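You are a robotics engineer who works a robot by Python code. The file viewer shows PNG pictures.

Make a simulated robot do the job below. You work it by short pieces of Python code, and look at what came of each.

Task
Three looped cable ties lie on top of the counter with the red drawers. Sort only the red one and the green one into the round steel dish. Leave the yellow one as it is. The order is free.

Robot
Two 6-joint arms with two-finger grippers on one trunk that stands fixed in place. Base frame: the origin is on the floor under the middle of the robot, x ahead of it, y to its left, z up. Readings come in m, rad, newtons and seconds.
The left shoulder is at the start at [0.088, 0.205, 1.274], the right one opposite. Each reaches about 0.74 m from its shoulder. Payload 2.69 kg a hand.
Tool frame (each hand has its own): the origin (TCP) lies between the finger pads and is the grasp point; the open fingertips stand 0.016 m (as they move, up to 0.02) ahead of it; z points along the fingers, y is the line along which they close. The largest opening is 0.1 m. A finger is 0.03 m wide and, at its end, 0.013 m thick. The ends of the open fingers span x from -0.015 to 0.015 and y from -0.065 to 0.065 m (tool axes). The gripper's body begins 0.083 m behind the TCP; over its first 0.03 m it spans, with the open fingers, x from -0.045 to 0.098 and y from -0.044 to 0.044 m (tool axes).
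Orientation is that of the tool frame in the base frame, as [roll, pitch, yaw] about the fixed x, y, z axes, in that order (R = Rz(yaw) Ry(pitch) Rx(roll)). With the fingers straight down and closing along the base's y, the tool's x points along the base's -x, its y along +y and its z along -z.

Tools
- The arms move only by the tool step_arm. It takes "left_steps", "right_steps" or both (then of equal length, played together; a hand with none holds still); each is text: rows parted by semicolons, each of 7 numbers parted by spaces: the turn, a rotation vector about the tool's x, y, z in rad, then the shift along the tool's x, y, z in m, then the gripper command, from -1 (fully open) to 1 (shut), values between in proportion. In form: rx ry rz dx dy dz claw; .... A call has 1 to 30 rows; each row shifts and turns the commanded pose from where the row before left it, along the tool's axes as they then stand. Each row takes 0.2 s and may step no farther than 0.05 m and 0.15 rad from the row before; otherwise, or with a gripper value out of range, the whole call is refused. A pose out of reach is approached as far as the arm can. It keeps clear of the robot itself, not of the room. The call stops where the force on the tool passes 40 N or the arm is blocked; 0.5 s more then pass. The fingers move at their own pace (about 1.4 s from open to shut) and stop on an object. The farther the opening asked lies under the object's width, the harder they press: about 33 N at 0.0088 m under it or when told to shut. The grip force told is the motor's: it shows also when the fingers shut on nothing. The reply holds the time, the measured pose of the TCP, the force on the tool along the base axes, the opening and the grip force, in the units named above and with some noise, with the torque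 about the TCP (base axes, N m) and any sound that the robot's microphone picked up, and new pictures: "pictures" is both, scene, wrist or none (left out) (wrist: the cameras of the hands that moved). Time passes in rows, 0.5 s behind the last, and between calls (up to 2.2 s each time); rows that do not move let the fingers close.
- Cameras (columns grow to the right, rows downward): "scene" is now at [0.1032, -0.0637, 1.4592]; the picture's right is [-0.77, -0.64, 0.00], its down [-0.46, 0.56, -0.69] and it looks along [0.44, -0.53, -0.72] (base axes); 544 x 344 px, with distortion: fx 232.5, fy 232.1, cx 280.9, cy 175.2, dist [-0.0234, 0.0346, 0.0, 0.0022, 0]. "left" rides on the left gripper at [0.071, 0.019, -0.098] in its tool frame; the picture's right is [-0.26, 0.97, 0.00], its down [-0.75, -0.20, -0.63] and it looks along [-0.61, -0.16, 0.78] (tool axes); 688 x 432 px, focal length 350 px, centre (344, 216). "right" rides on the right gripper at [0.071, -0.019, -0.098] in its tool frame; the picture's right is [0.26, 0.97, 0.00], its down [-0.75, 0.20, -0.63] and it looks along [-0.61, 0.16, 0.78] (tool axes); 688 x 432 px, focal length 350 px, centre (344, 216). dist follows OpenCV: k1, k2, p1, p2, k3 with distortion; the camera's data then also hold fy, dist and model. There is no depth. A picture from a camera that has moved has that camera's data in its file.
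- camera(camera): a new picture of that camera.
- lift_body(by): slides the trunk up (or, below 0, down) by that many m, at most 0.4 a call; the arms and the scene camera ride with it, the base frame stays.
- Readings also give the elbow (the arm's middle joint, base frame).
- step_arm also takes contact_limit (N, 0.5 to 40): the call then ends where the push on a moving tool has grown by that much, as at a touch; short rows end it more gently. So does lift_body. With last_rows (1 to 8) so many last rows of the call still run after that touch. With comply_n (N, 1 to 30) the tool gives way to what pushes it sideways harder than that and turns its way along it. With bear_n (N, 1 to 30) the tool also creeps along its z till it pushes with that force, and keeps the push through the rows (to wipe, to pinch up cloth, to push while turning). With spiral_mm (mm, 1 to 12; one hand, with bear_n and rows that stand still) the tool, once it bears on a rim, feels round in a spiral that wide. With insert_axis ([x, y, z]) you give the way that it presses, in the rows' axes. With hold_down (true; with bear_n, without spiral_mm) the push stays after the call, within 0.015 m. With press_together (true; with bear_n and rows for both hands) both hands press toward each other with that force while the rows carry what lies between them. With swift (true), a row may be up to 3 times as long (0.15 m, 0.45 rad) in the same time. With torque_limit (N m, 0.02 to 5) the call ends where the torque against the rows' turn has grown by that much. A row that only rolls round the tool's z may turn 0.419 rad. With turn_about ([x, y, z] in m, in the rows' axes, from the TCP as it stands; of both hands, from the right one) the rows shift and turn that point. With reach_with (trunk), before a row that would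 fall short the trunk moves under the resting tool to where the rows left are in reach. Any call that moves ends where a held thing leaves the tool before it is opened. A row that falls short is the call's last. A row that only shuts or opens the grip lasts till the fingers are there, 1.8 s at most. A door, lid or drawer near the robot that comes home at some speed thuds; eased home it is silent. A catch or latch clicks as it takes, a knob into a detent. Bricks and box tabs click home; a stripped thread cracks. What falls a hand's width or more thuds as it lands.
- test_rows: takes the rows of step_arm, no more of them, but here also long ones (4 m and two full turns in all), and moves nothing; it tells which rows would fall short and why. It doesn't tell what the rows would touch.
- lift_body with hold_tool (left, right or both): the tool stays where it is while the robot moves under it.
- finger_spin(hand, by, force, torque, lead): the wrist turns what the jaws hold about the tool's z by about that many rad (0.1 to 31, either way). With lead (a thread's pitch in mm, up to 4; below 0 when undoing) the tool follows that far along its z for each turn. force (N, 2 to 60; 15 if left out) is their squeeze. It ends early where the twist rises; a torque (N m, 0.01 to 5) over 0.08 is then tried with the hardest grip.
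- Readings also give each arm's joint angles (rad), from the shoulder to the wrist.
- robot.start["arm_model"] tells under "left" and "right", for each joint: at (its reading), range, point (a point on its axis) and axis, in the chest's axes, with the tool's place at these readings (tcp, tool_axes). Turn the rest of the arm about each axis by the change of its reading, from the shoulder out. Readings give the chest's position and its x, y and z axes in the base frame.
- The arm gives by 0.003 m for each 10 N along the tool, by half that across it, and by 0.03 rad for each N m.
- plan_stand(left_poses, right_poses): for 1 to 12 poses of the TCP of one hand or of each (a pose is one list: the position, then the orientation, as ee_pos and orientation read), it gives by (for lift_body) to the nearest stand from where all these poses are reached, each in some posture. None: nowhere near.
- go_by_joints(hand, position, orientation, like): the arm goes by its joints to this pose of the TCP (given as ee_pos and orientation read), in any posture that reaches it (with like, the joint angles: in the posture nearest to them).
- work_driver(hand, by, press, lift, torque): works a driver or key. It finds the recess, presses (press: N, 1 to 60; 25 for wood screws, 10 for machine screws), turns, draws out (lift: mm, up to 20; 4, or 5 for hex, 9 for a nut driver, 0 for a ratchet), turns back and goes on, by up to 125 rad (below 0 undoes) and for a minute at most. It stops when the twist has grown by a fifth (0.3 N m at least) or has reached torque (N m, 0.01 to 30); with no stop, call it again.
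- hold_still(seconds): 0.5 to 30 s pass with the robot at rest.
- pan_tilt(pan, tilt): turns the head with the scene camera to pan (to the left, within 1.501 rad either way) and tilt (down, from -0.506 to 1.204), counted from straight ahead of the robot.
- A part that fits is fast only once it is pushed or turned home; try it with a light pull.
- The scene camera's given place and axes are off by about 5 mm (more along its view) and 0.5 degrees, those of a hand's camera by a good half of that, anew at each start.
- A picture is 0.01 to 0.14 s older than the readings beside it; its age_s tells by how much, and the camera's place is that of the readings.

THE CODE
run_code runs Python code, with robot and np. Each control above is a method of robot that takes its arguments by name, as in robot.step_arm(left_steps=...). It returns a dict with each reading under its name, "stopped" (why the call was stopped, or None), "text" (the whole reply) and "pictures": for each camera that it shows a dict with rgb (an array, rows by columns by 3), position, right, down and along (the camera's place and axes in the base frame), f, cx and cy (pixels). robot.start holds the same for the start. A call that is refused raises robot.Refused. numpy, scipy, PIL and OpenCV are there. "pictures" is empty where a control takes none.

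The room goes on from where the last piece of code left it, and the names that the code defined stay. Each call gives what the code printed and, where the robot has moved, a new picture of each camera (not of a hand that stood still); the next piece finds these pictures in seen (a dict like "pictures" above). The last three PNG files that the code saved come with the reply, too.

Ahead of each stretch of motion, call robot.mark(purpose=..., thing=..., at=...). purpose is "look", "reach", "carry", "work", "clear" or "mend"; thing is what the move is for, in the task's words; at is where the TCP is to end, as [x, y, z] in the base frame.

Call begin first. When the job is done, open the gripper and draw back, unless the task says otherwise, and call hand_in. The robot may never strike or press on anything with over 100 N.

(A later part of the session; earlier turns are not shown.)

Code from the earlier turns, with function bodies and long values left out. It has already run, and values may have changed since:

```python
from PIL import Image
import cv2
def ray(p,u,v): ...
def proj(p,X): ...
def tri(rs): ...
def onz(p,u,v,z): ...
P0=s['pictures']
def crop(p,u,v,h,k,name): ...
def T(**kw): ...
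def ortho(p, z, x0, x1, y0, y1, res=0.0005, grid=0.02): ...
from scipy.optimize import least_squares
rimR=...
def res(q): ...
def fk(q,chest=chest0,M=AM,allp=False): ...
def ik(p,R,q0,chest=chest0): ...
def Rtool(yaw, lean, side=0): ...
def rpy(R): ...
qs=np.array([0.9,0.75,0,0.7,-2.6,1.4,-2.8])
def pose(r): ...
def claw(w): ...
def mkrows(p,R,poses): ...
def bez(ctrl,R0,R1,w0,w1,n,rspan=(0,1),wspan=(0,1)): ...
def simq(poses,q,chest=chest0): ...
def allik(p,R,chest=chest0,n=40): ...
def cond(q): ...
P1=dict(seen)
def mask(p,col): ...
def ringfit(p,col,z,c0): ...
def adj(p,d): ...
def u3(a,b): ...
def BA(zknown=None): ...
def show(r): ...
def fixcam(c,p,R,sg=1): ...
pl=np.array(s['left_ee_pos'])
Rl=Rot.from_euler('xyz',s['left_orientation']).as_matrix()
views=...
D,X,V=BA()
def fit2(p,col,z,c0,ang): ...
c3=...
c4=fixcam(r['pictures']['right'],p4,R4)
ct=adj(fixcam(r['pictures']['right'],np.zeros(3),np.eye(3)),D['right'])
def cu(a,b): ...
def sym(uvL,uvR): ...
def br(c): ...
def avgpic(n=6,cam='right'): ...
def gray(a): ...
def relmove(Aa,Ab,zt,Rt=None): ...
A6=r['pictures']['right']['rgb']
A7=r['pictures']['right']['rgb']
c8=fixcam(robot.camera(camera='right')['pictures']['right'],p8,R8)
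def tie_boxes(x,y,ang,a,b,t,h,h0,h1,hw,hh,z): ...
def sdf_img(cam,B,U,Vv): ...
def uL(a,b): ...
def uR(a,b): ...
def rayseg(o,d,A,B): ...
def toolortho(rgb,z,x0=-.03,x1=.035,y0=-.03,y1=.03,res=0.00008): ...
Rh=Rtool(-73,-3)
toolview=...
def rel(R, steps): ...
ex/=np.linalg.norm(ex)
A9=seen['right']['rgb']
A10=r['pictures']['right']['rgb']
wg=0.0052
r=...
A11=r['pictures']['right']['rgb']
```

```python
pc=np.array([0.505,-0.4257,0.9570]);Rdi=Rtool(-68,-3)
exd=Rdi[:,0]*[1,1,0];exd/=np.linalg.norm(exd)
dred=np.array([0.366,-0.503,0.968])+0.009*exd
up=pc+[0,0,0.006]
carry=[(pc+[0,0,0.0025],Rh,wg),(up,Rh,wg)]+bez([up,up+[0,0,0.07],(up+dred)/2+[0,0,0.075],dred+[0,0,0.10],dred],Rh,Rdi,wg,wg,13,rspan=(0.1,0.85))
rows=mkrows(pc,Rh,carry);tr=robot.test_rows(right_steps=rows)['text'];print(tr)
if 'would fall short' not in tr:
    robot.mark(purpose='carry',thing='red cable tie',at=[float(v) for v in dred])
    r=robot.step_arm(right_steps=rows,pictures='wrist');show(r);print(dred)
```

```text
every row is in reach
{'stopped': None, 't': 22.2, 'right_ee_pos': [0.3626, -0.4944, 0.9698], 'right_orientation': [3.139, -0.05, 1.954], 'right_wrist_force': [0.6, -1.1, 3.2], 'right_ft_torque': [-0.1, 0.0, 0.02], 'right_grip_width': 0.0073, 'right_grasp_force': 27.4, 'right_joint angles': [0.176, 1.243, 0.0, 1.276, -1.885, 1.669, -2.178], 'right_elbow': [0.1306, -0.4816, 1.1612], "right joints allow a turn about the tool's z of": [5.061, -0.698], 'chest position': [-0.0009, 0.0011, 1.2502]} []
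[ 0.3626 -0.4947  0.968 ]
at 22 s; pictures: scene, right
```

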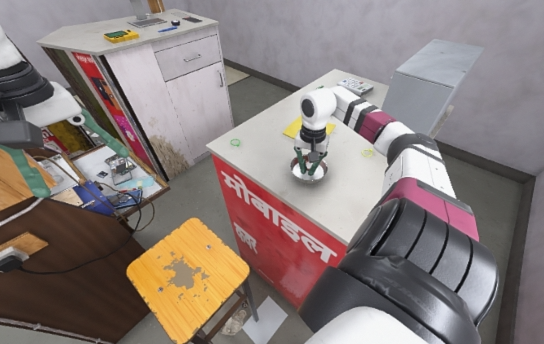

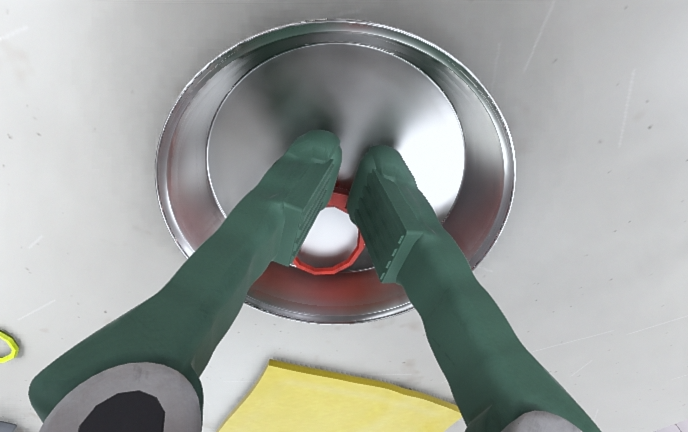

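```python
pd_,Rd_=pose(r);cdish=fixcam(r['pictures']['right'],pd_,Rd_)
gc=np.array([0.6455,-0.454]);hd=np.array([np.cos(2.812),np.sin(2.812)])
sphn=np.array([0.0075,0,0.0097])
for yaw,lean in ((-21,38),(-22,36),(-23,36),(-23,38),(-24,35),(-25,33)):
    R=Rtool(yaw,lean);p=np.r_[gc+0.0233*hd,0.9505]-R@sphn
    q,e=ik(p,R,qs);q2,e2=ik(p+[-0.02,0.008,0.03],R,qs);print(yaw,lean,p,q.round(2),round(e,4),cond(q),q2.round(2))
for yaw,lean in ((-25,36),(-25,28),(-45,36),(-45,28),(-10,36),(-10,28)):
    q,e=ik(np.array([.35,-.49,.975]),Rtool(yaw,lean),r['right_joint angles']);print('dish',yaw,lean,q.round(2),round(e,4),cond(q),fk(q,allp=True)[2][3])
lift=dred+[0.006,0.002,0.042]
robot.mark(purpose='clear',thing='red cable tie',at=[float(v) for v in lift])
path=[(dred,Rdi,0.02)]+bez([dred,dred+[0,0,0.025],lift],Rdi,Rtool(-64,0),0.02,0.02,4)
r=robot.step_arm(right_steps=mkrows(dred,Rdi,path),pictures='wrist');show(r)
```

```text
-21 38 [ 0.6234 -0.4464  0.9628] [ 0.68  0.75  0.    0.92 -2.59  1.06 -2.99] 0.0 0.0763 [ 0.62  0.81  0.    1.15 -2.57  1.21 -2.9 ]
-22 36 [ 0.6238 -0.4466  0.9628] [ 0.71  0.75  0.    0.88 -2.6   1.09 -2.99] 0.0 0.0737 [ 0.65  0.8   0.    1.11 -2.58  1.25 -2.9 ]
-23 36 [ 0.6238 -0.4466  0.9628] [ 0.71  0.74  0.    0.88 -2.62  1.1  -2.97] 0.0 0.0741 [ 0.65  0.8   0.    1.12 -2.59  1.25 -2.88]
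-23 38 [ 0.6234 -0.4464  0.9628] [ 0.68  0.74  0.    0.93 -2.63  1.08 -2.94] 0.0 0.0774 [ 0.62  0.8   0.    1.16 -2.6   1.23 -2.85]
-24 35 [ 0.624  -0.4467  0.9627] [ 0.73  0.74  0.    0.86 -2.63  1.11 -2.96] 0.0 0.0725 [ 0.66  0.8   0.    1.1  -2.6   1.27 -2.87]
-25 33 [ 0.6244 -0.4469  0.9627] [ 0.77  0.74  0.    0.81 -2.64  1.14 -2.96] 0.0 0.0683 [ 0.7   0.79  0.    1.06 -2.61  1.3  -2.87]
dish -25 36 [-0.52  1.72  0.    1.91 -2.23  0.63 -2.02] 0.0 0.0387 [ 0.0631 -0.498   1.2887]
dish -25 28 [-0.43  1.65  0.    1.81 -1.93  0.76 -2.36] 0.0 0.0456 [ 0.0613 -0.4998  1.2713]
dish -45 36 [-0.27  1.5   0.    2.   -2.36  1.15 -1.8 ] 0.0 0.0628 [ 0.0629 -0.4996  1.2271]
dish -45 28 [-0.23  1.5   0.    1.88 -2.15  1.15 -1.97] 0.0 0.0613 [ 0.0688 -0.4998  1.2285]
dish -10 36 [-0.71  1.8   0.    1.77 -1.83  0.26 -2.59] 0.0 0.0181 [ 0.0662 -0.4944  1.3094]
dish -10 28 [-0.56  1.7   0.    1.71 -1.62  0.54 -2.88] 0.0 0.0336 [ 0.0569 -0.4985  1.2837]
{'stopped': None, 't': 24.4, 'right_ee_pos': [0.3689, -0.4954, 1.0099], 'right_orientation': [-3.14, 0.0, 2.029], 'right_wrist_force': [0.1, 0.4, -0.4], 'right_ft_torque': [0.01, 0.0, 0.02], 'right_grip_width': 0.02, 'right_grasp_force': 0.1, 'right_joint angles': [0.215, 1.323, 0.0, 1.347, -1.852, 1.717, -2.185], 'right_elbow': [0.1334, -0.4889, 1.1896], "right joints allow a turn about the tool's z of": [5.061, -0.698], 'chest position': [-0.0012, -0.0003, 1.2516]} []
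at 24 s; pictures: scene, right
```

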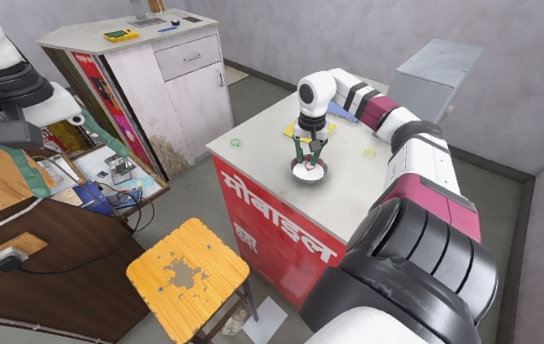

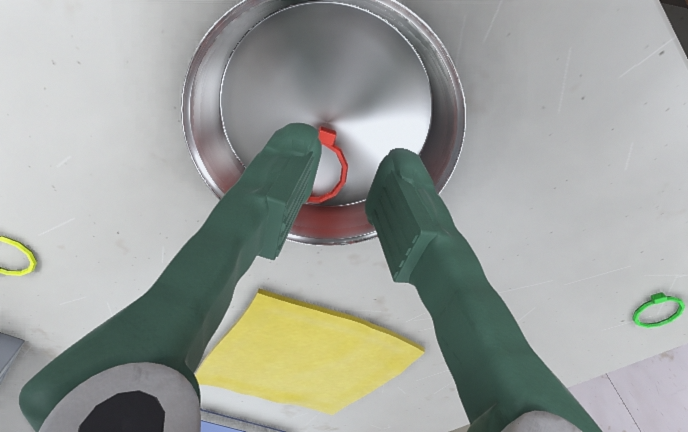

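```python
pe,Re=pose(r);cdish2=fixcam(r['pictures']['right'],pe,Re)
print(ringfit(adj(cdish2,D['right']),'green',0.945,gc))
Rgr=Rtool(-22.5,37)
gg=np.r_[gc+0.0233*hd,0.9505]-Rgr@sphn
tg=gg+[0,0,0.010]
path=bez([lift,lift+[0.06,0.015,0.03],tg+[-0.04,0.005,0.06],tg],Rtool(-64,0),Rgr,0.02,0.02,13,rspan=(0,0.95))
q=simq(path,r['right_joint angles'])
rows=mkrows(lift,Rtool(-64,0),path);tr=robot.test_rows(right_steps=rows)['text'];print(tr)
print(max(np.linalg.norm([float(v) for v in x.split()[:3]]) for x in rows.split(';')))
if 'would fall short' not in tr:
    robot.mark(purpose='reach',thing='green cable tie',at=[float(v) for v in gg])
    r=robot.step_arm(right_steps=rows,pictures='wrist');show(r);print(tg)
    Image.fromarray(toolview(r,0.943+0.0043)).save('c.png')
```

```text
(array([ 0.6488, -0.4534,  0.0188,  0.0152, -0.2511]), array([ 0.6261, -0.4464]))
[ 0.376  -0.4908  1.0133] [ 0.24  1.31  0.    1.36 -1.88  1.72 -2.19] 0.0 elbow [ 0.137 -0.486  1.187]
[ 0.3891 -0.4876  1.0178] [ 0.28  1.28  0.    1.37 -1.93  1.73 -2.21] 0.0 elbow [ 0.146 -0.483  1.184]
[ 0.4076 -0.4832  1.0222] [ 0.34  1.25  0.    1.37 -2.    1.74 -2.24] 0.0 elbow [ 0.158 -0.479  1.179]
[ 0.4308 -0.4778  1.0256] [ 0.4   1.2   0.    1.37 -2.08  1.74 -2.3 ] 0.0 elbow [ 0.173 -0.472  1.172]
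[ 0.4575 -0.4718  1.0271] [ 0.47  1.14  0.    1.36 -2.18  1.73 -2.37] 0.0 elbow [ 0.19  -0.462  1.164]
[ 0.4864 -0.4656  1.0266] [ 0.52  1.07  0.    1.34 -2.28  1.69 -2.45] 0.0 elbow [ 0.207 -0.451  1.155]
[ 0.516  -0.4596  1.0236] [ 0.57  1.    0.    1.3  -2.38  1.62 -2.54] 0.0 elbow [ 0.222 -0.439  1.147]
[ 0.5446 -0.4544  1.018 ] [ 0.61  0.94  0.    1.25 -2.46  1.54 -2.64] 0.0 elbow [ 0.235 -0.426  1.139]
[ 0.5705 -0.4502  1.01  ] [ 0.64  0.88  0.    1.19 -2.52  1.44 -2.73] 0.0 elbow [ 0.246 -0.414  1.133]
[ 0.5922 -0.4474  1.    ] [ 0.66  0.84  0.    1.12 -2.57  1.33 -2.82] 0.0 elbow [ 0.254 -0.404  1.127]
[ 0.6083 -0.4462  0.9892] [ 0.67  0.8   0.    1.05 -2.59  1.22 -2.89] 0.0 elbow [ 0.26  -0.396  1.123]
[ 0.6185 -0.4461  0.9794] [ 0.69  0.77  0.    0.98 -2.6   1.15 -2.94] 0.0 elbow [ 0.265 -0.389  1.121]
[ 0.6236 -0.4465  0.9728] [ 0.7   0.76  0.    0.93 -2.61  1.11 -2.96] 0.0 elbow [ 0.27  -0.385  1.122]
every row is in reach
0.1108754666281049
{'stopped': None, 't': 27.3, 'right_ee_pos': [0.6238, -0.4473, 0.9738], 'right_orientation': [3.141, 0.644, 2.747], 'right_wrist_force': [0.7, 0.6, -0.9], 'right_ft_torque': [0.0, 0.01, 0.01], 'right_grip_width': 0.02, 'right_grasp_force': 0.1, 'right_joint angles': [0.705, 0.759, 0.0, 0.932, -2.613, 1.122, -2.957], 'right_elbow': [0.2688, -0.3849, 1.12], "right joints allow a turn about the tool's z of": [5.934, 0.0], 'chest position': [-0.0011, -0.0001, 1.2516]} []
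[ 0.6236 -0.4465  0.9728]
at 27 s; pictures: scene, right, c.png
```

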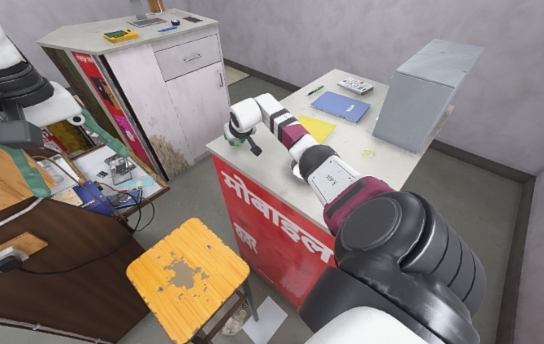

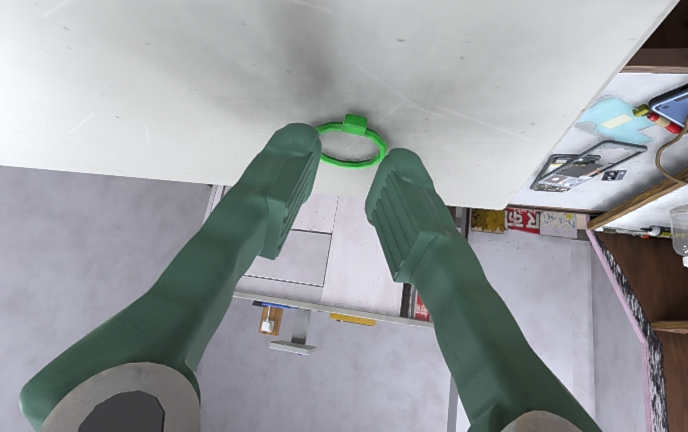

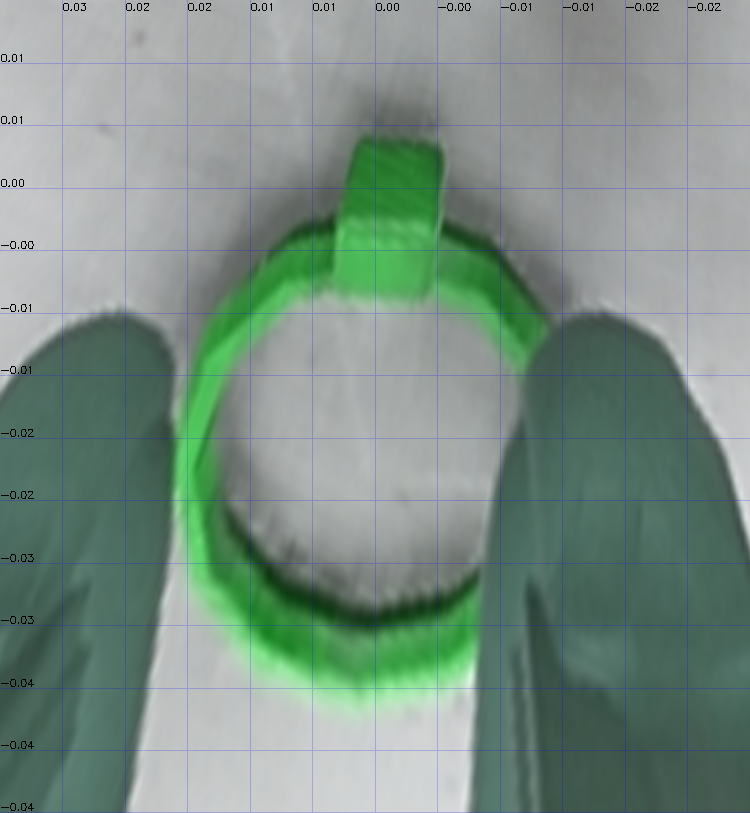

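```python
rg1=r
def Lview(r,name='d.png'):
    cl=fixcam(robot.camera(camera='left')['pictures']['left'],pl,Rl,-1);cl['rgb']=avgpic(5,'left').astype(np.uint8)
    cl=adj(cl,D['left']+V['l0'])
    p,R=pose(r);k=16;u0,v0=78-25,208-25
    im=np.array(crop(cl,78,208,25,k,None));im0=np.array(crop(P0['left'],78,208,25,k,None))
    w=r['right_grip_width']
    for sg in(1,-1):
        for xx in (0.0075,-0.0075):
            uv=proj(cl,p+R@[xx,sg*(w/2+.0078),0.011])[0]
            cv2.circle(im,(int((uv[0]+.5-u0)*k),int((uv[1]+.5-v0)*k)),4,(255,0,0),-1)
    Image.fromarray(np.hstack([im,im0])).save(name);return cl
cl=Lview(r)
crop({'rgb':avgpic(4).astype(np.uint8)},350,140,45,10,'c.png')
```

```text
at 27 s; pictures: d.png, c.png
```

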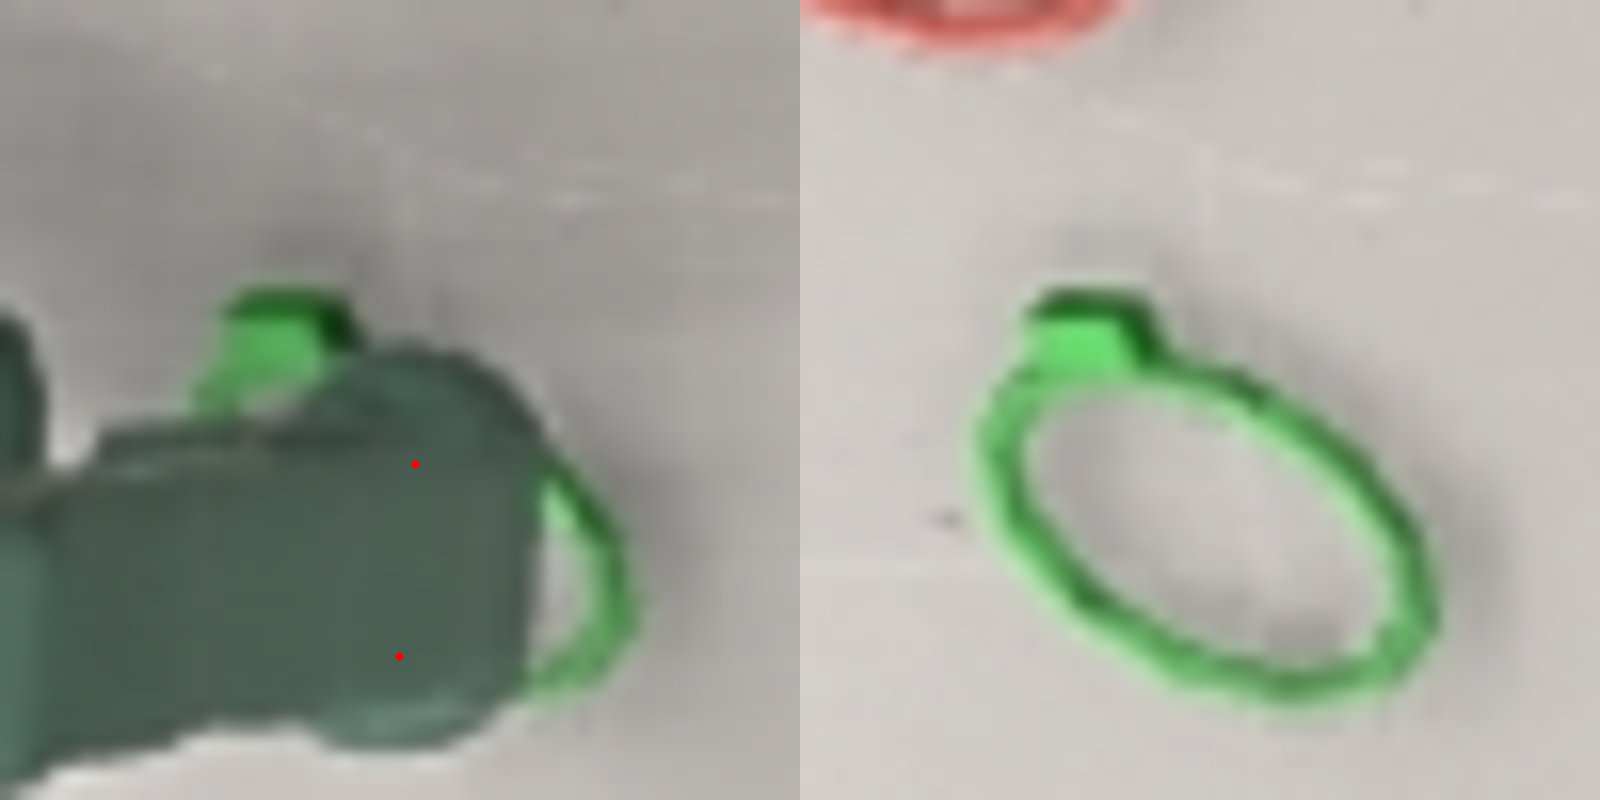

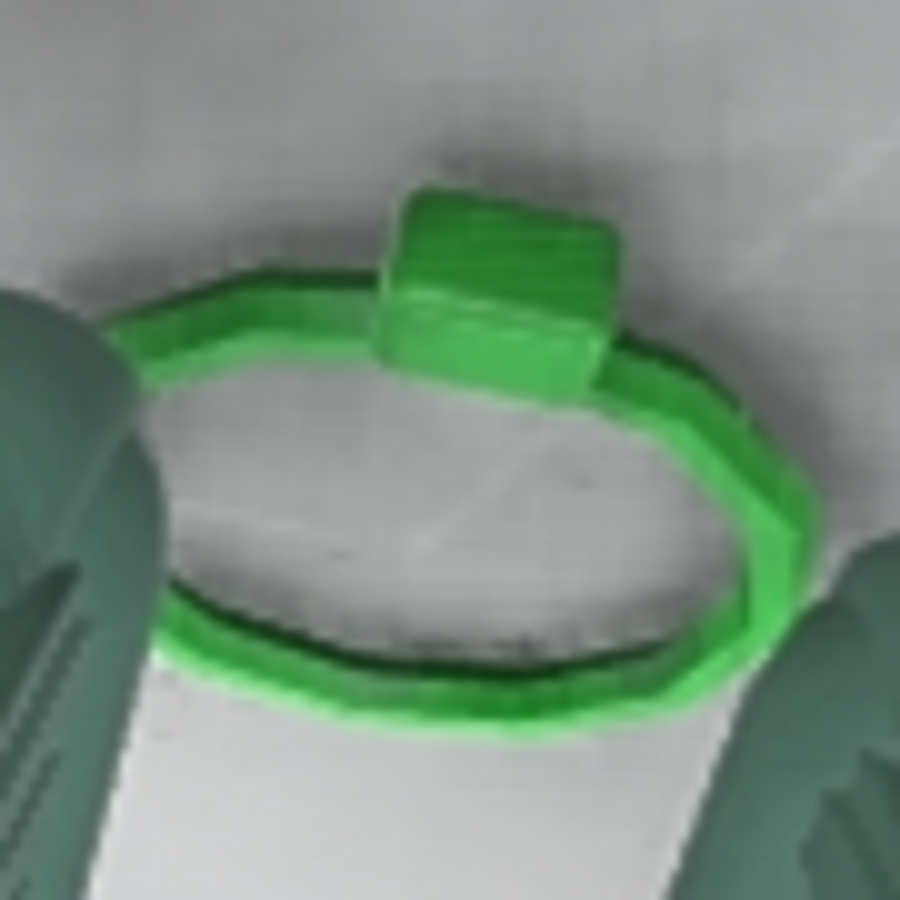

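```python
p,R=pose(rg1);exg=R[:,0]*[1,1,0];exg/=np.linalg.norm(exg);eyg=R[:,1]
lu=lambda a,b:(53+a/16-.5,183+b/16-.5)
H=onz(cl,*lu(272,318),0.9473)
Cp=p+R@[0,0.0178,0.011];Co=onz(cl,*lu(410,548),Cp[2])
print('head end (left cam)',H,'finger err',Co-Cp,'level x,y',(H-p-(Co-Cp))@exg,(H-p-(Co-Cp))@eyg)
cg1=adj(fixcam(rg1['pictures']['right'],p,R),D['right']);cg1['rgb']=avgpic(4).astype(np.uint8)
def enh(c):
    c=dict(c);a=c['rgb'].astype(np.float32);c['rgb']=np.clip(170+(a-cv2.GaussianBlur(a,(0,0),8))*3,0,255).astype(np.uint8);return c
Image.fromarray(np.hstack([ortho(enh(c),0.943,0.58,0.72,-0.53,-0.36,0.0002,0.01) for c in (adj(views['r1'][1],D['right']),cg1)])).save('o1.png')
```

```text
head end (left cam) [ 0.6228 -0.4466  0.9473] finger err [-0.001   0.0011  0.    ] level x,y -0.00010948064157077913 -0.00038438369864852783
at 27 s; pictures: o1.png
```

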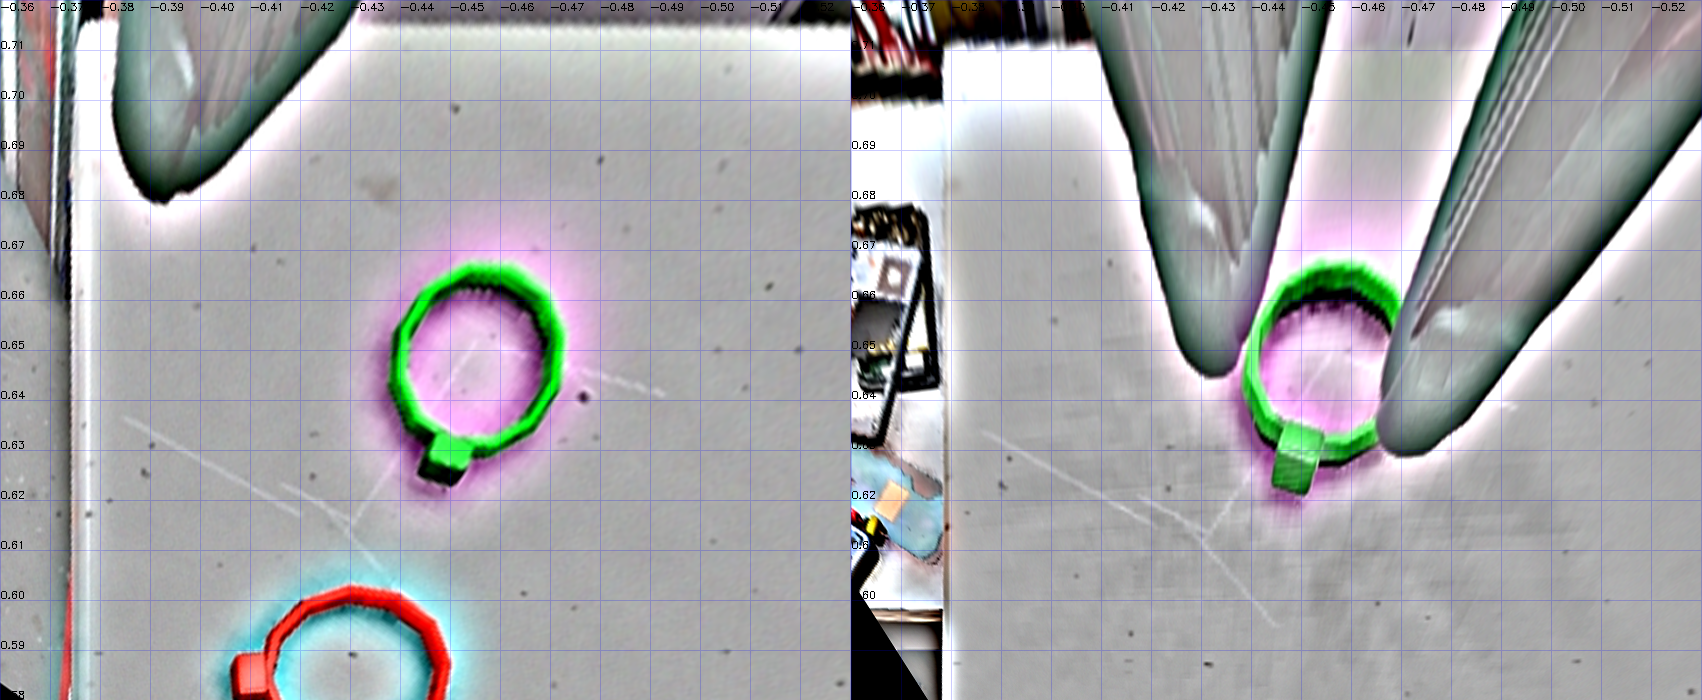

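```python
r=robot.step_arm(right_steps=rel(Rgr,[(-0.0006*eyg+[0,0,-.003],.016),([0,0,-.003],.016),([0,0,-.0018],.016)]+[([0,0,-.0008],.016)]*8),contact_limit=3.5,pictures='wrist');show(r)
rg2=r
Image.fromarray(toolview(r,0.943+0.0043)).save('c.png')
cl=Lview(r)
```

```text
{'stopped': "stopped in row 11 (right hand): the force on the tool changed by as much as was asked; the commanded pose now lies on the row's line, as far along as the tool got", 't': 30.1, 'right_ee_pos': [0.6217, -0.4483, 0.964], 'right_orientation': [3.141, 0.644, 2.747], 'right_wrist_force': [-0.3, 0.3, 0.6], 'right_ft_torque': [0.01, -0.03, -0.01], 'right_grip_width': 0.0159, 'right_grasp_force': 0.0, 'right_joint angles': [0.698, 0.749, 0.0, 0.902, -2.613, 1.086, -2.969], 'right_elbow': [0.2695, -0.3831, 1.1197], "right joints allow a turn about the tool's z of": [5.934, 0.0], 'chest position': [-0.0015, 0.0002, 1.2515]} []
at 30 s; pictures: scene, right, c.png, d.png
```

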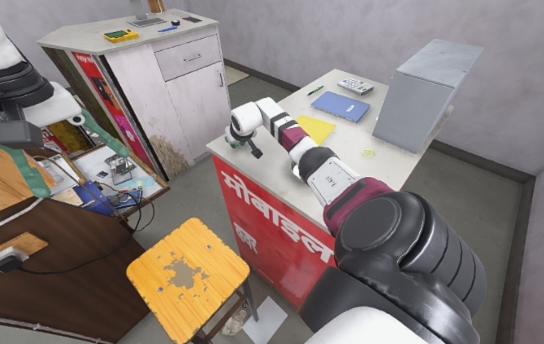

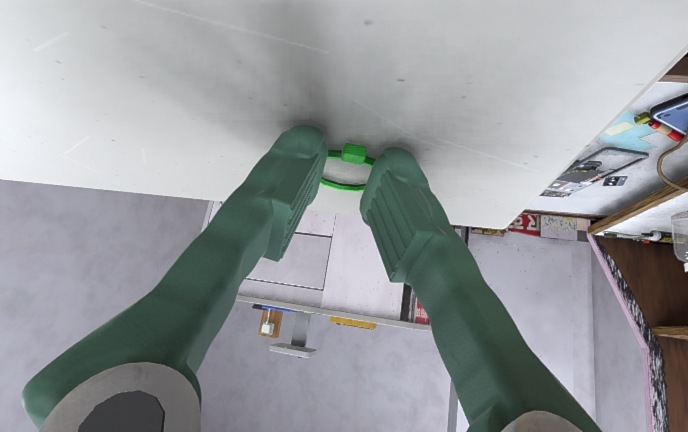

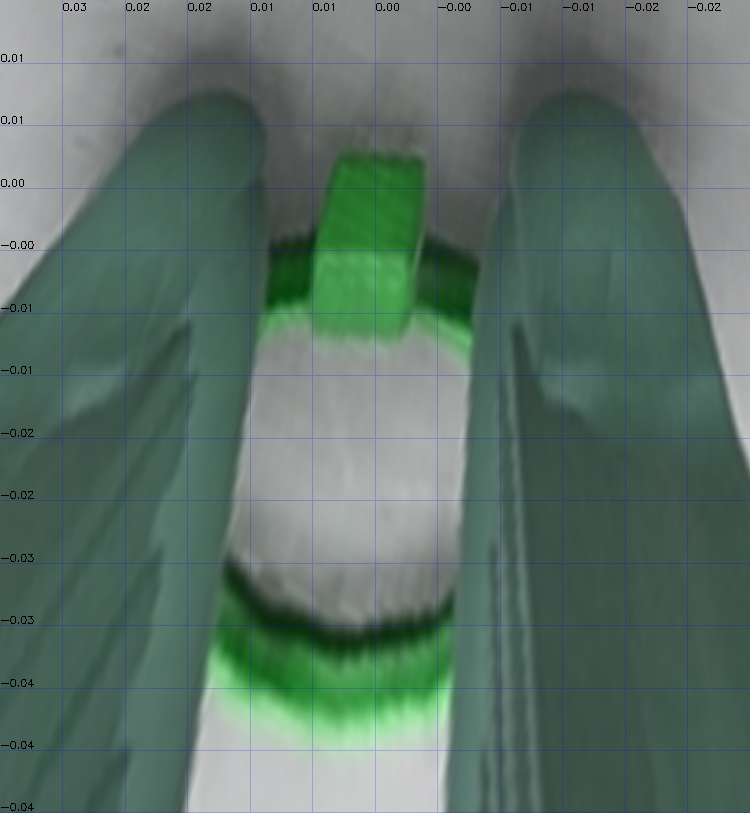

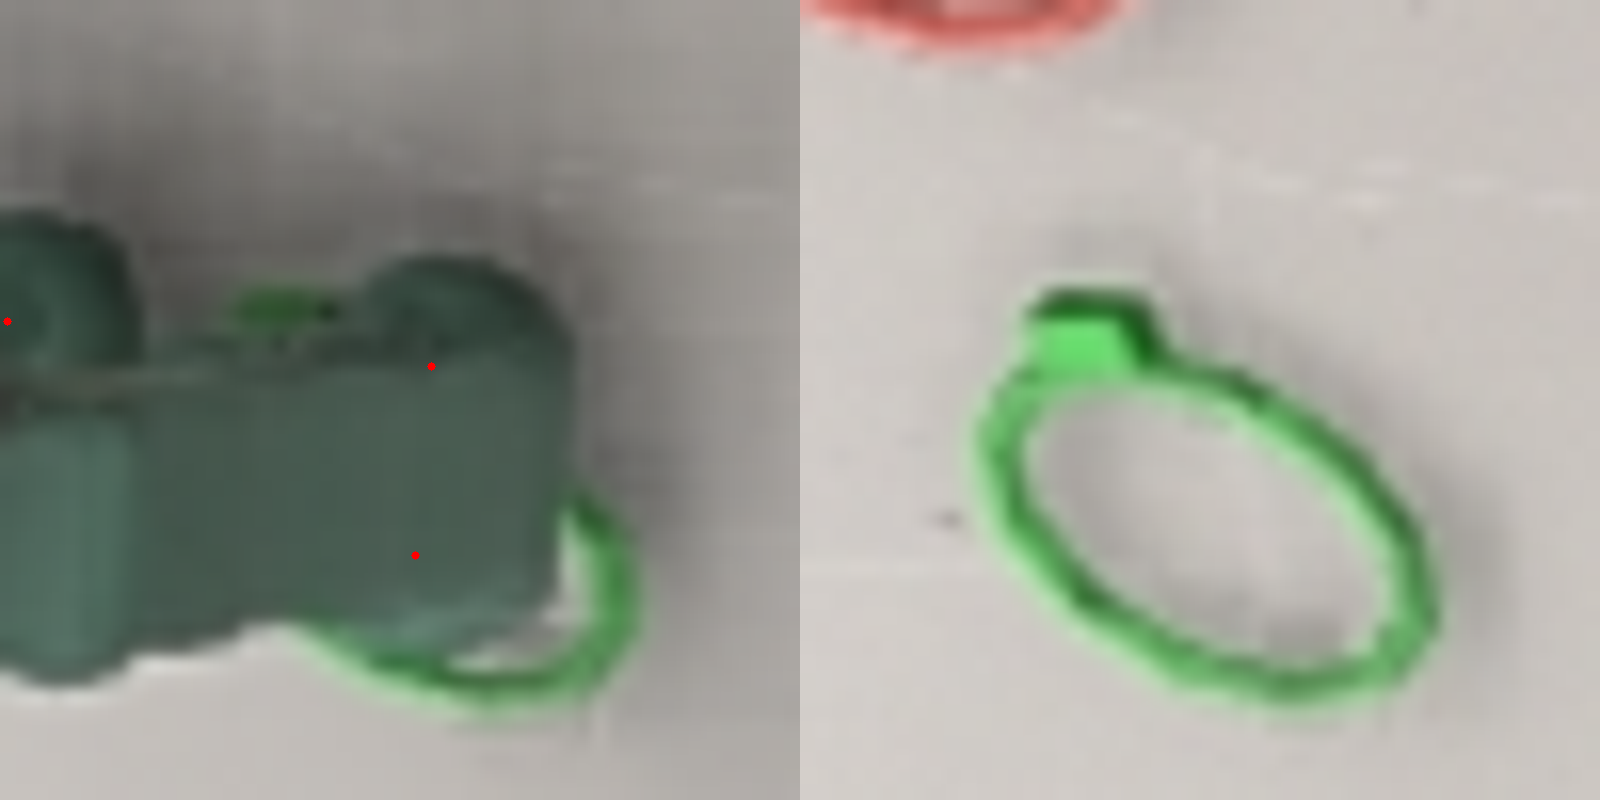

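```python
from scipy.ndimage import map_coordinates
def nearend(rgb,w):
    a=rgb.astype(float);g=(a[...,1]-a[...,0])/(a[...,1]+1);o=[]
    for sg in(-1,1):
        best=[]
        for y in sg*(w/2+np.linspace(.004,.012,9)):
            xs=np.linspace(0.025,0.008,171);uv=proj(ct,np.c_[xs,np.full(171,y),np.full(171,.0125)])
            v=map_coordinates(g,[uv[:,1],uv[:,0]],order=1);best.append(xs[np.argmax(v>0.5*np.median(v[-20:]))])
        o.append(round(max(best)*1000,2))
    return o
for rgb,w in ((P1['right']['rgb'],.1),(c3['rgb'],.0556),(c4['rgb'],.0457),(A6,.038),(A7,.0311),(c8['rgb'],.0271),(rg2['pictures']['right']['rgb'],.016),(A9,.015),(A10,.012),(A11,.0073)): print(w,nearend(rgb,w))
p,R=pose(rg2);cg2=adj(fixcam(rg2['pictures']['right'],p,R),D['right']);cg2['rgb']=avgpic(4).astype(np.uint8)
Image.fromarray(np.hstack([ortho(enh(c),0.943,0.57,0.67,-0.53,-0.36,0.0002,0.01) for c in (adj(views['r1'][1],D['right']),cg2)])).save('o1.png')
```

```text
0.1 [np.float64(15.9), np.float64(15.8)]
0.0556 [np.float64(17.7), np.float64(17.6)]
0.0457 [np.float64(17.7), np.float64(17.8)]
0.038 [np.float64(17.6), np.float64(17.7)]
0.0311 [np.float64(17.5), np.float64(17.5)]
0.0271 [np.float64(17.3), np.float64(17.3)]
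0.016 [np.float64(17.0), np.float64(17.0)]
0.015 [np.float64(16.9), np.float64(16.9)]
0.012 [np.float64(16.8), np.float64(16.8)]
0.0073 [np.float64(16.5), np.float64(16.5)]
at 30 s; pictures: o1.png
```

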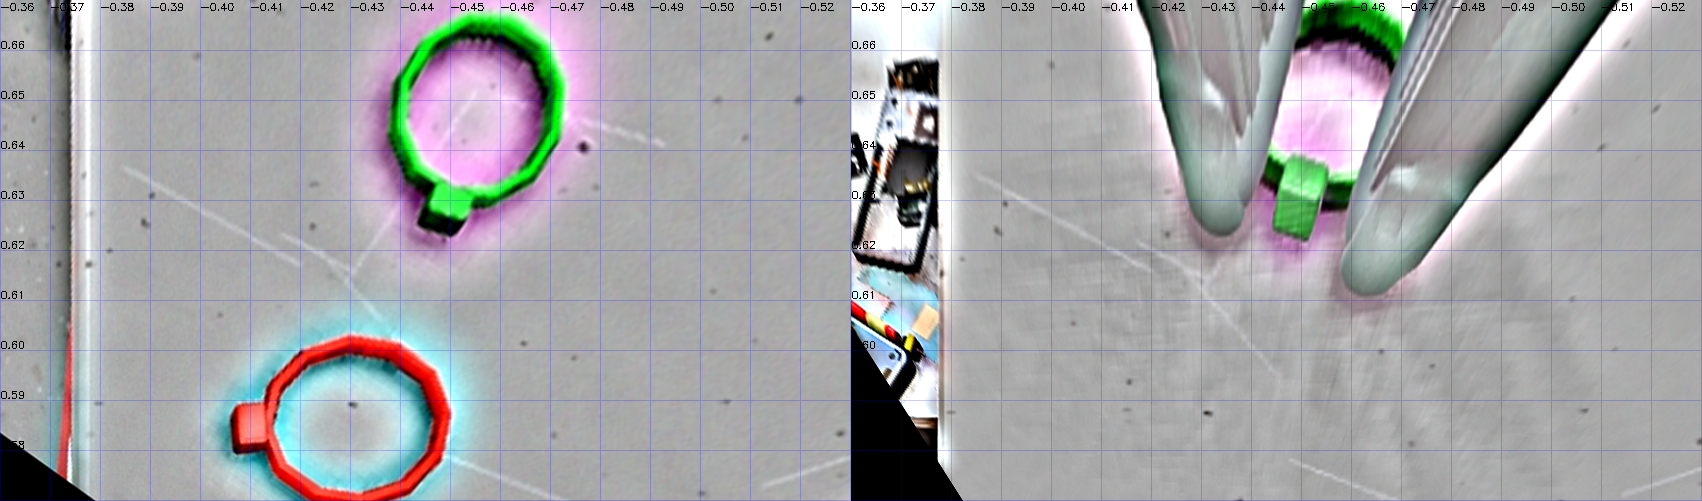

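```python
r=robot.step_arm(right_steps=rel(Rgr,[(-0.0014*exg+0.0005*eyg,.016),([0,0,-.0018],.012),([0,0,-.0013],wg),([0,0,0],wg),([0,0,0],wg),([0,0,0],wg)]),pictures='wrist');show(r)
rg3=r
Image.fromarray(toolview(r,0.943+0.0043)).save('c.png')
cl=Lview(r)
```

```text
{'stopped': None, 't': 31.5, 'right_ee_pos': [0.624, -0.4471, 0.9618], 'right_orientation': [-3.141, 0.648, 2.748], 'right_wrist_force': [-0.6, -1.5, 3.4], 'right_mean force': [-0.8, -0.06, 3.69], 'right_ft_torque': [-0.08, 0.03, 0.01], 'right_grip_width': 0.0073, 'right_grasp_force': 26.5, 'right_joint angles': [0.702, 0.745, 0.0, 0.892, -2.618, 1.079, -2.971], 'right_elbow': [0.2694, -0.3858, 1.1221], "right joints allow a turn about the tool's z of": [5.934, 0.0], 'chest position': [-0.0013, 0.0005, 1.2502]} []
at 32 s; pictures: scene, right, c.png, d.png
```

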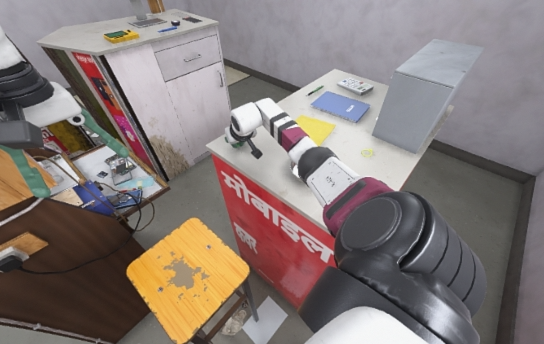

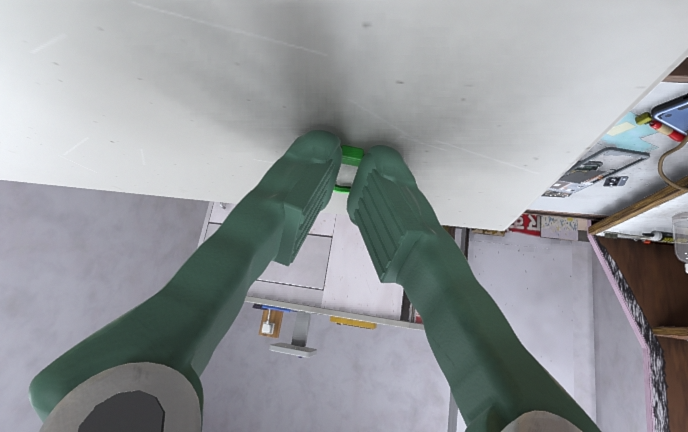

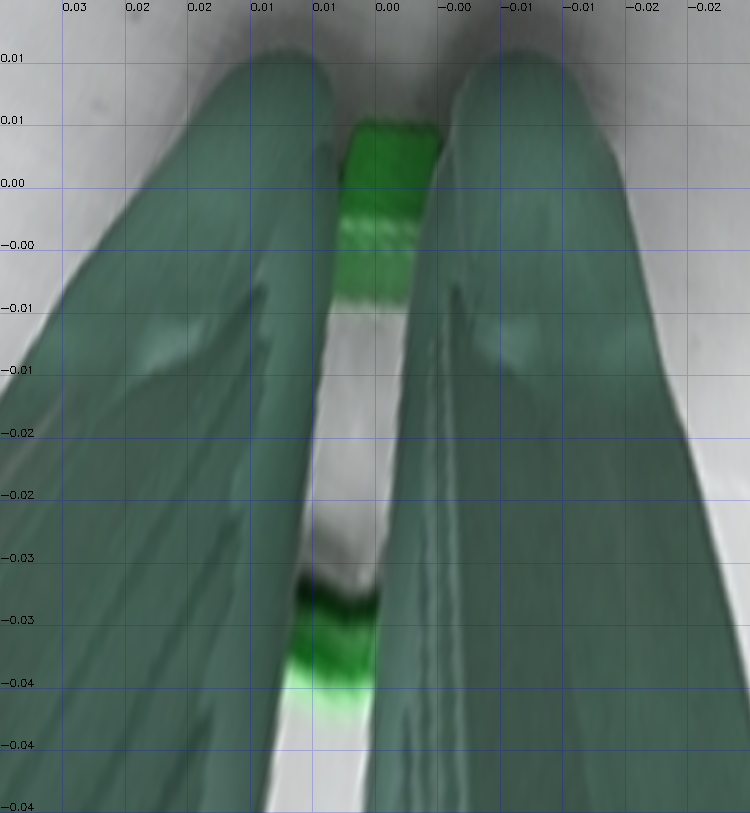

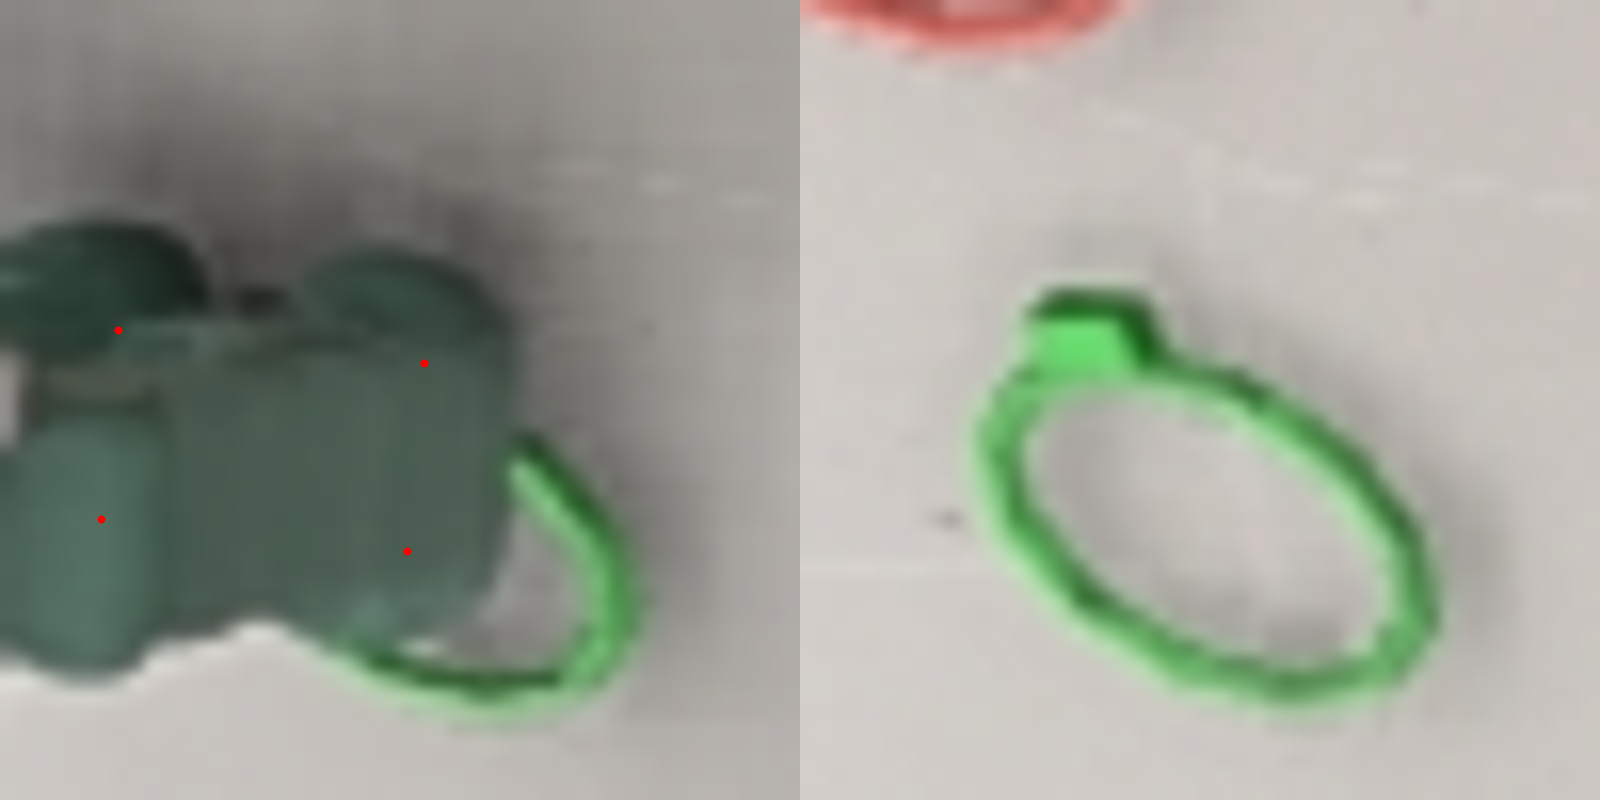

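```python
ca,cb=adj(cdish,D['right']),adj(cdish2,D['right'])
def circ(S,x0):
    def rs(q): return [np.hypot(*(onz(c,*uv,q[2])[:2]-q[:2]))-q[3] for c,L in S for uv in L]
    f=least_squares(rs,x0,x_scale=.01);print(f.x,np.abs(f.fun).max());return f.x
c0=adj(views['r0'][1],D['right']+V['r0'])
fl=circ([(ca,[(208,150),(335,43),(464,155),(232,88),(430,80),(224,215)]),(cb,[(221,100),(325,2),(432,105),(245,35),(405,35),(340,205)]),(c0,[u3(175,215),u3(260,130),u3(215,320),u3(330,402)])],[.366,-.503,.948,.048])
rim=circ([(ca,[(156,170),(335,19),(516,165),(340,323)]),(cb,[(182,110),(466,115),(328,245)]),(c0,[u3(*x) for x in rimR])],[.366,-.503,.968,.058])
Image.fromarray(np.hstack([ortho(c,fl[2],0.30,0.43,-0.57,-0.44,0.0002,0.01) for c in (ca,cb)])).save('o1.png')
```

```text
[ 0.3622 -0.4986  0.9522  0.0475] 0.000776190443597613
[ 0.3625 -0.4985  0.9734  0.0568] 0.0014748715196724396
at 32 s; pictures: o1.png
```

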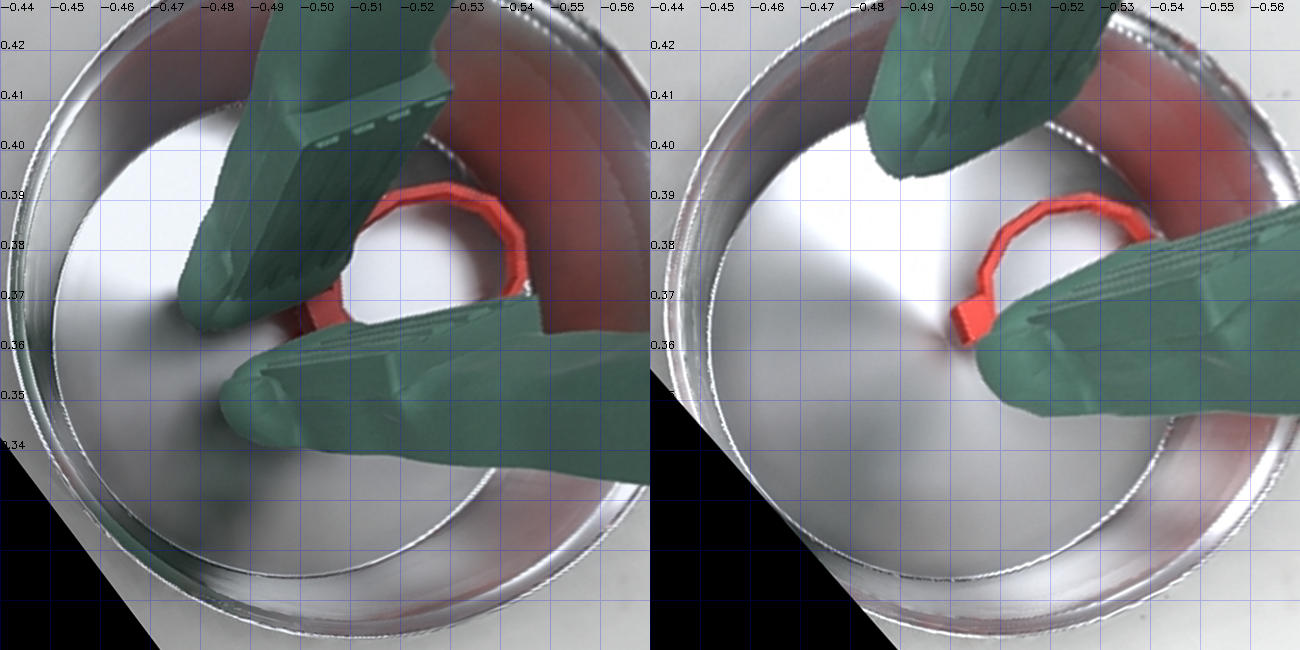

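```python
pc=np.array([0.6240,-0.4470,0.9600]);Rdg=Rtool(-25,33)
dgr=np.array([0.361,-0.4772,0.9625])-Rdg@np.array([.0075,0,.010])
up=pc+[0,0,0.006]
carry=[(pc+[0,0,0.0025],Rgr,wg),(up,Rgr,wg)]+bez([up,up+[-0.01,0,0.07],(up+dgr)/2+[0,0,0.075],dgr+[0,0,0.11],dgr],Rgr,Rdg,wg,wg,16,rspan=(0.1,0.85))
q=simq(carry,r['right_joint angles'])
rows=mkrows(pc,Rgr,carry);tr=robot.test_rows(right_steps=rows)['text'];print(tr)
if 'would fall short' not in tr:
    robot.mark(purpose='carry',thing='green cable tie',at=[float(v) for v in dgr])
    r=robot.step_arm(right_steps=rows,pictures='wrist');show(r);print(dgr)
```

```text
[ 0.624  -0.447   0.9625] [ 0.7   0.75  0.    0.9  -2.62  1.08 -2.97] 0.0 elbow [ 0.27  -0.382  1.119]
[ 0.624 -0.447  0.966] [ 0.7   0.75  0.    0.91 -2.61  1.09 -2.97] 0.0 elbow [ 0.27  -0.383  1.12 ]
[ 0.6224 -0.4471  0.9735] [ 0.7   0.76  0.    0.94 -2.61  1.12 -2.96] 0.0 elbow [ 0.269 -0.386  1.122]
[ 0.6175 -0.4475  0.9849] [ 0.69  0.78  0.    0.99 -2.6   1.16 -2.94] 0.0 elbow [ 0.265 -0.391  1.123]
[ 0.6072 -0.4485  0.9982] [ 0.66  0.82  0.    1.08 -2.57  1.22 -2.91] 0.0 elbow [ 0.256 -0.4    1.125]
[ 0.5909 -0.4504  1.0111] [ 0.62  0.87  0.    1.19 -2.53  1.29 -2.87] 0.0 elbow [ 0.243 -0.413  1.126]
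[ 0.5694 -0.4529  1.0223] [ 0.56  0.93  0.    1.3  -2.47  1.34 -2.81] 0.0 elbow [ 0.226 -0.427  1.13 ]
[ 0.5442 -0.4559  1.0317] [ 0.49  1.01  0.    1.42 -2.4   1.38 -2.75] 0.0 elbow [ 0.205 -0.443  1.137]
[ 0.5164 -0.4592  1.039 ] [ 0.4   1.1   0.    1.53 -2.31  1.38 -2.68] 0.0 elbow [ 0.181 -0.46   1.149]
[ 0.4872 -0.4627  1.044 ] [ 0.3   1.21  0.    1.62 -2.21  1.35 -2.6 ] 0.0 elbow [ 0.154 -0.476  1.167]
[ 0.4576 -0.4662  1.0464] [ 0.18  1.34  0.    1.71 -2.11  1.28 -2.51] 0.0 elbow [ 0.126 -0.49   1.194]
[ 0.429  -0.4696  1.0453] [ 0.02  1.5   0.    1.79 -2.02  1.14 -2.42] 0.0 elbow [ 0.1   -0.499  1.23 ]
[ 0.4028 -0.4727  1.0393] [-0.17  1.67  0.    1.84 -1.94  0.94 -2.31] 0.0 elbow [ 0.084 -0.499  1.276]
[ 0.3819 -0.4752  1.0273] [-0.37  1.82  0.    1.88 -1.93  0.74 -2.19] 0.0 elbow [ 0.084 -0.493  1.316]
[ 0.3692 -0.4767  1.0109] [-0.44  1.83  0.    1.9  -1.99  0.68 -2.12] 0.0 elbow [ 0.082 -0.493  1.316]
[ 0.3637 -0.4773  0.995 ] [-0.42  1.73  0.    1.9  -2.06  0.74 -2.15] 0.0 elbow [ 0.071 -0.498  1.291]
[ 0.362  -0.4775  0.9826] [-0.39  1.64  0.    1.9  -2.11  0.78 -2.19] 0.0 elbow [ 0.064 -0.5    1.268]
[ 0.3618 -0.4776  0.975 ] [-0.37  1.59  0.    1.89 -2.13  0.81 -2.21] 0.0 elbow [ 0.06  -0.5    1.254]
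every row is in reach
{'stopped': None, 't': 35.5, 'right_ee_pos': [0.3623, -0.4786, 0.9726], 'right_orientation': [3.14, 0.578, 2.709], 'right_wrist_force': [0.2, -0.5, 0.0], 'right_ft_torque': [-0.02, -0.01, -0.01], 'right_grip_width': 0.0073, 'right_grasp_force': 26.6, 'right_joint angles': [-0.375, 1.592, 0.0, 1.887, -2.128, 0.801, -2.222], 'right_elbow': [0.0578, -0.4972, 1.253], "right joints allow a turn about the tool's z of": [5.236, -0.698], 'chest position': [-0.0, 0.0, 1.2504]} []
[ 0.3618 -0.4776  0.975 ]
at 36 s; pictures: scene, right
```

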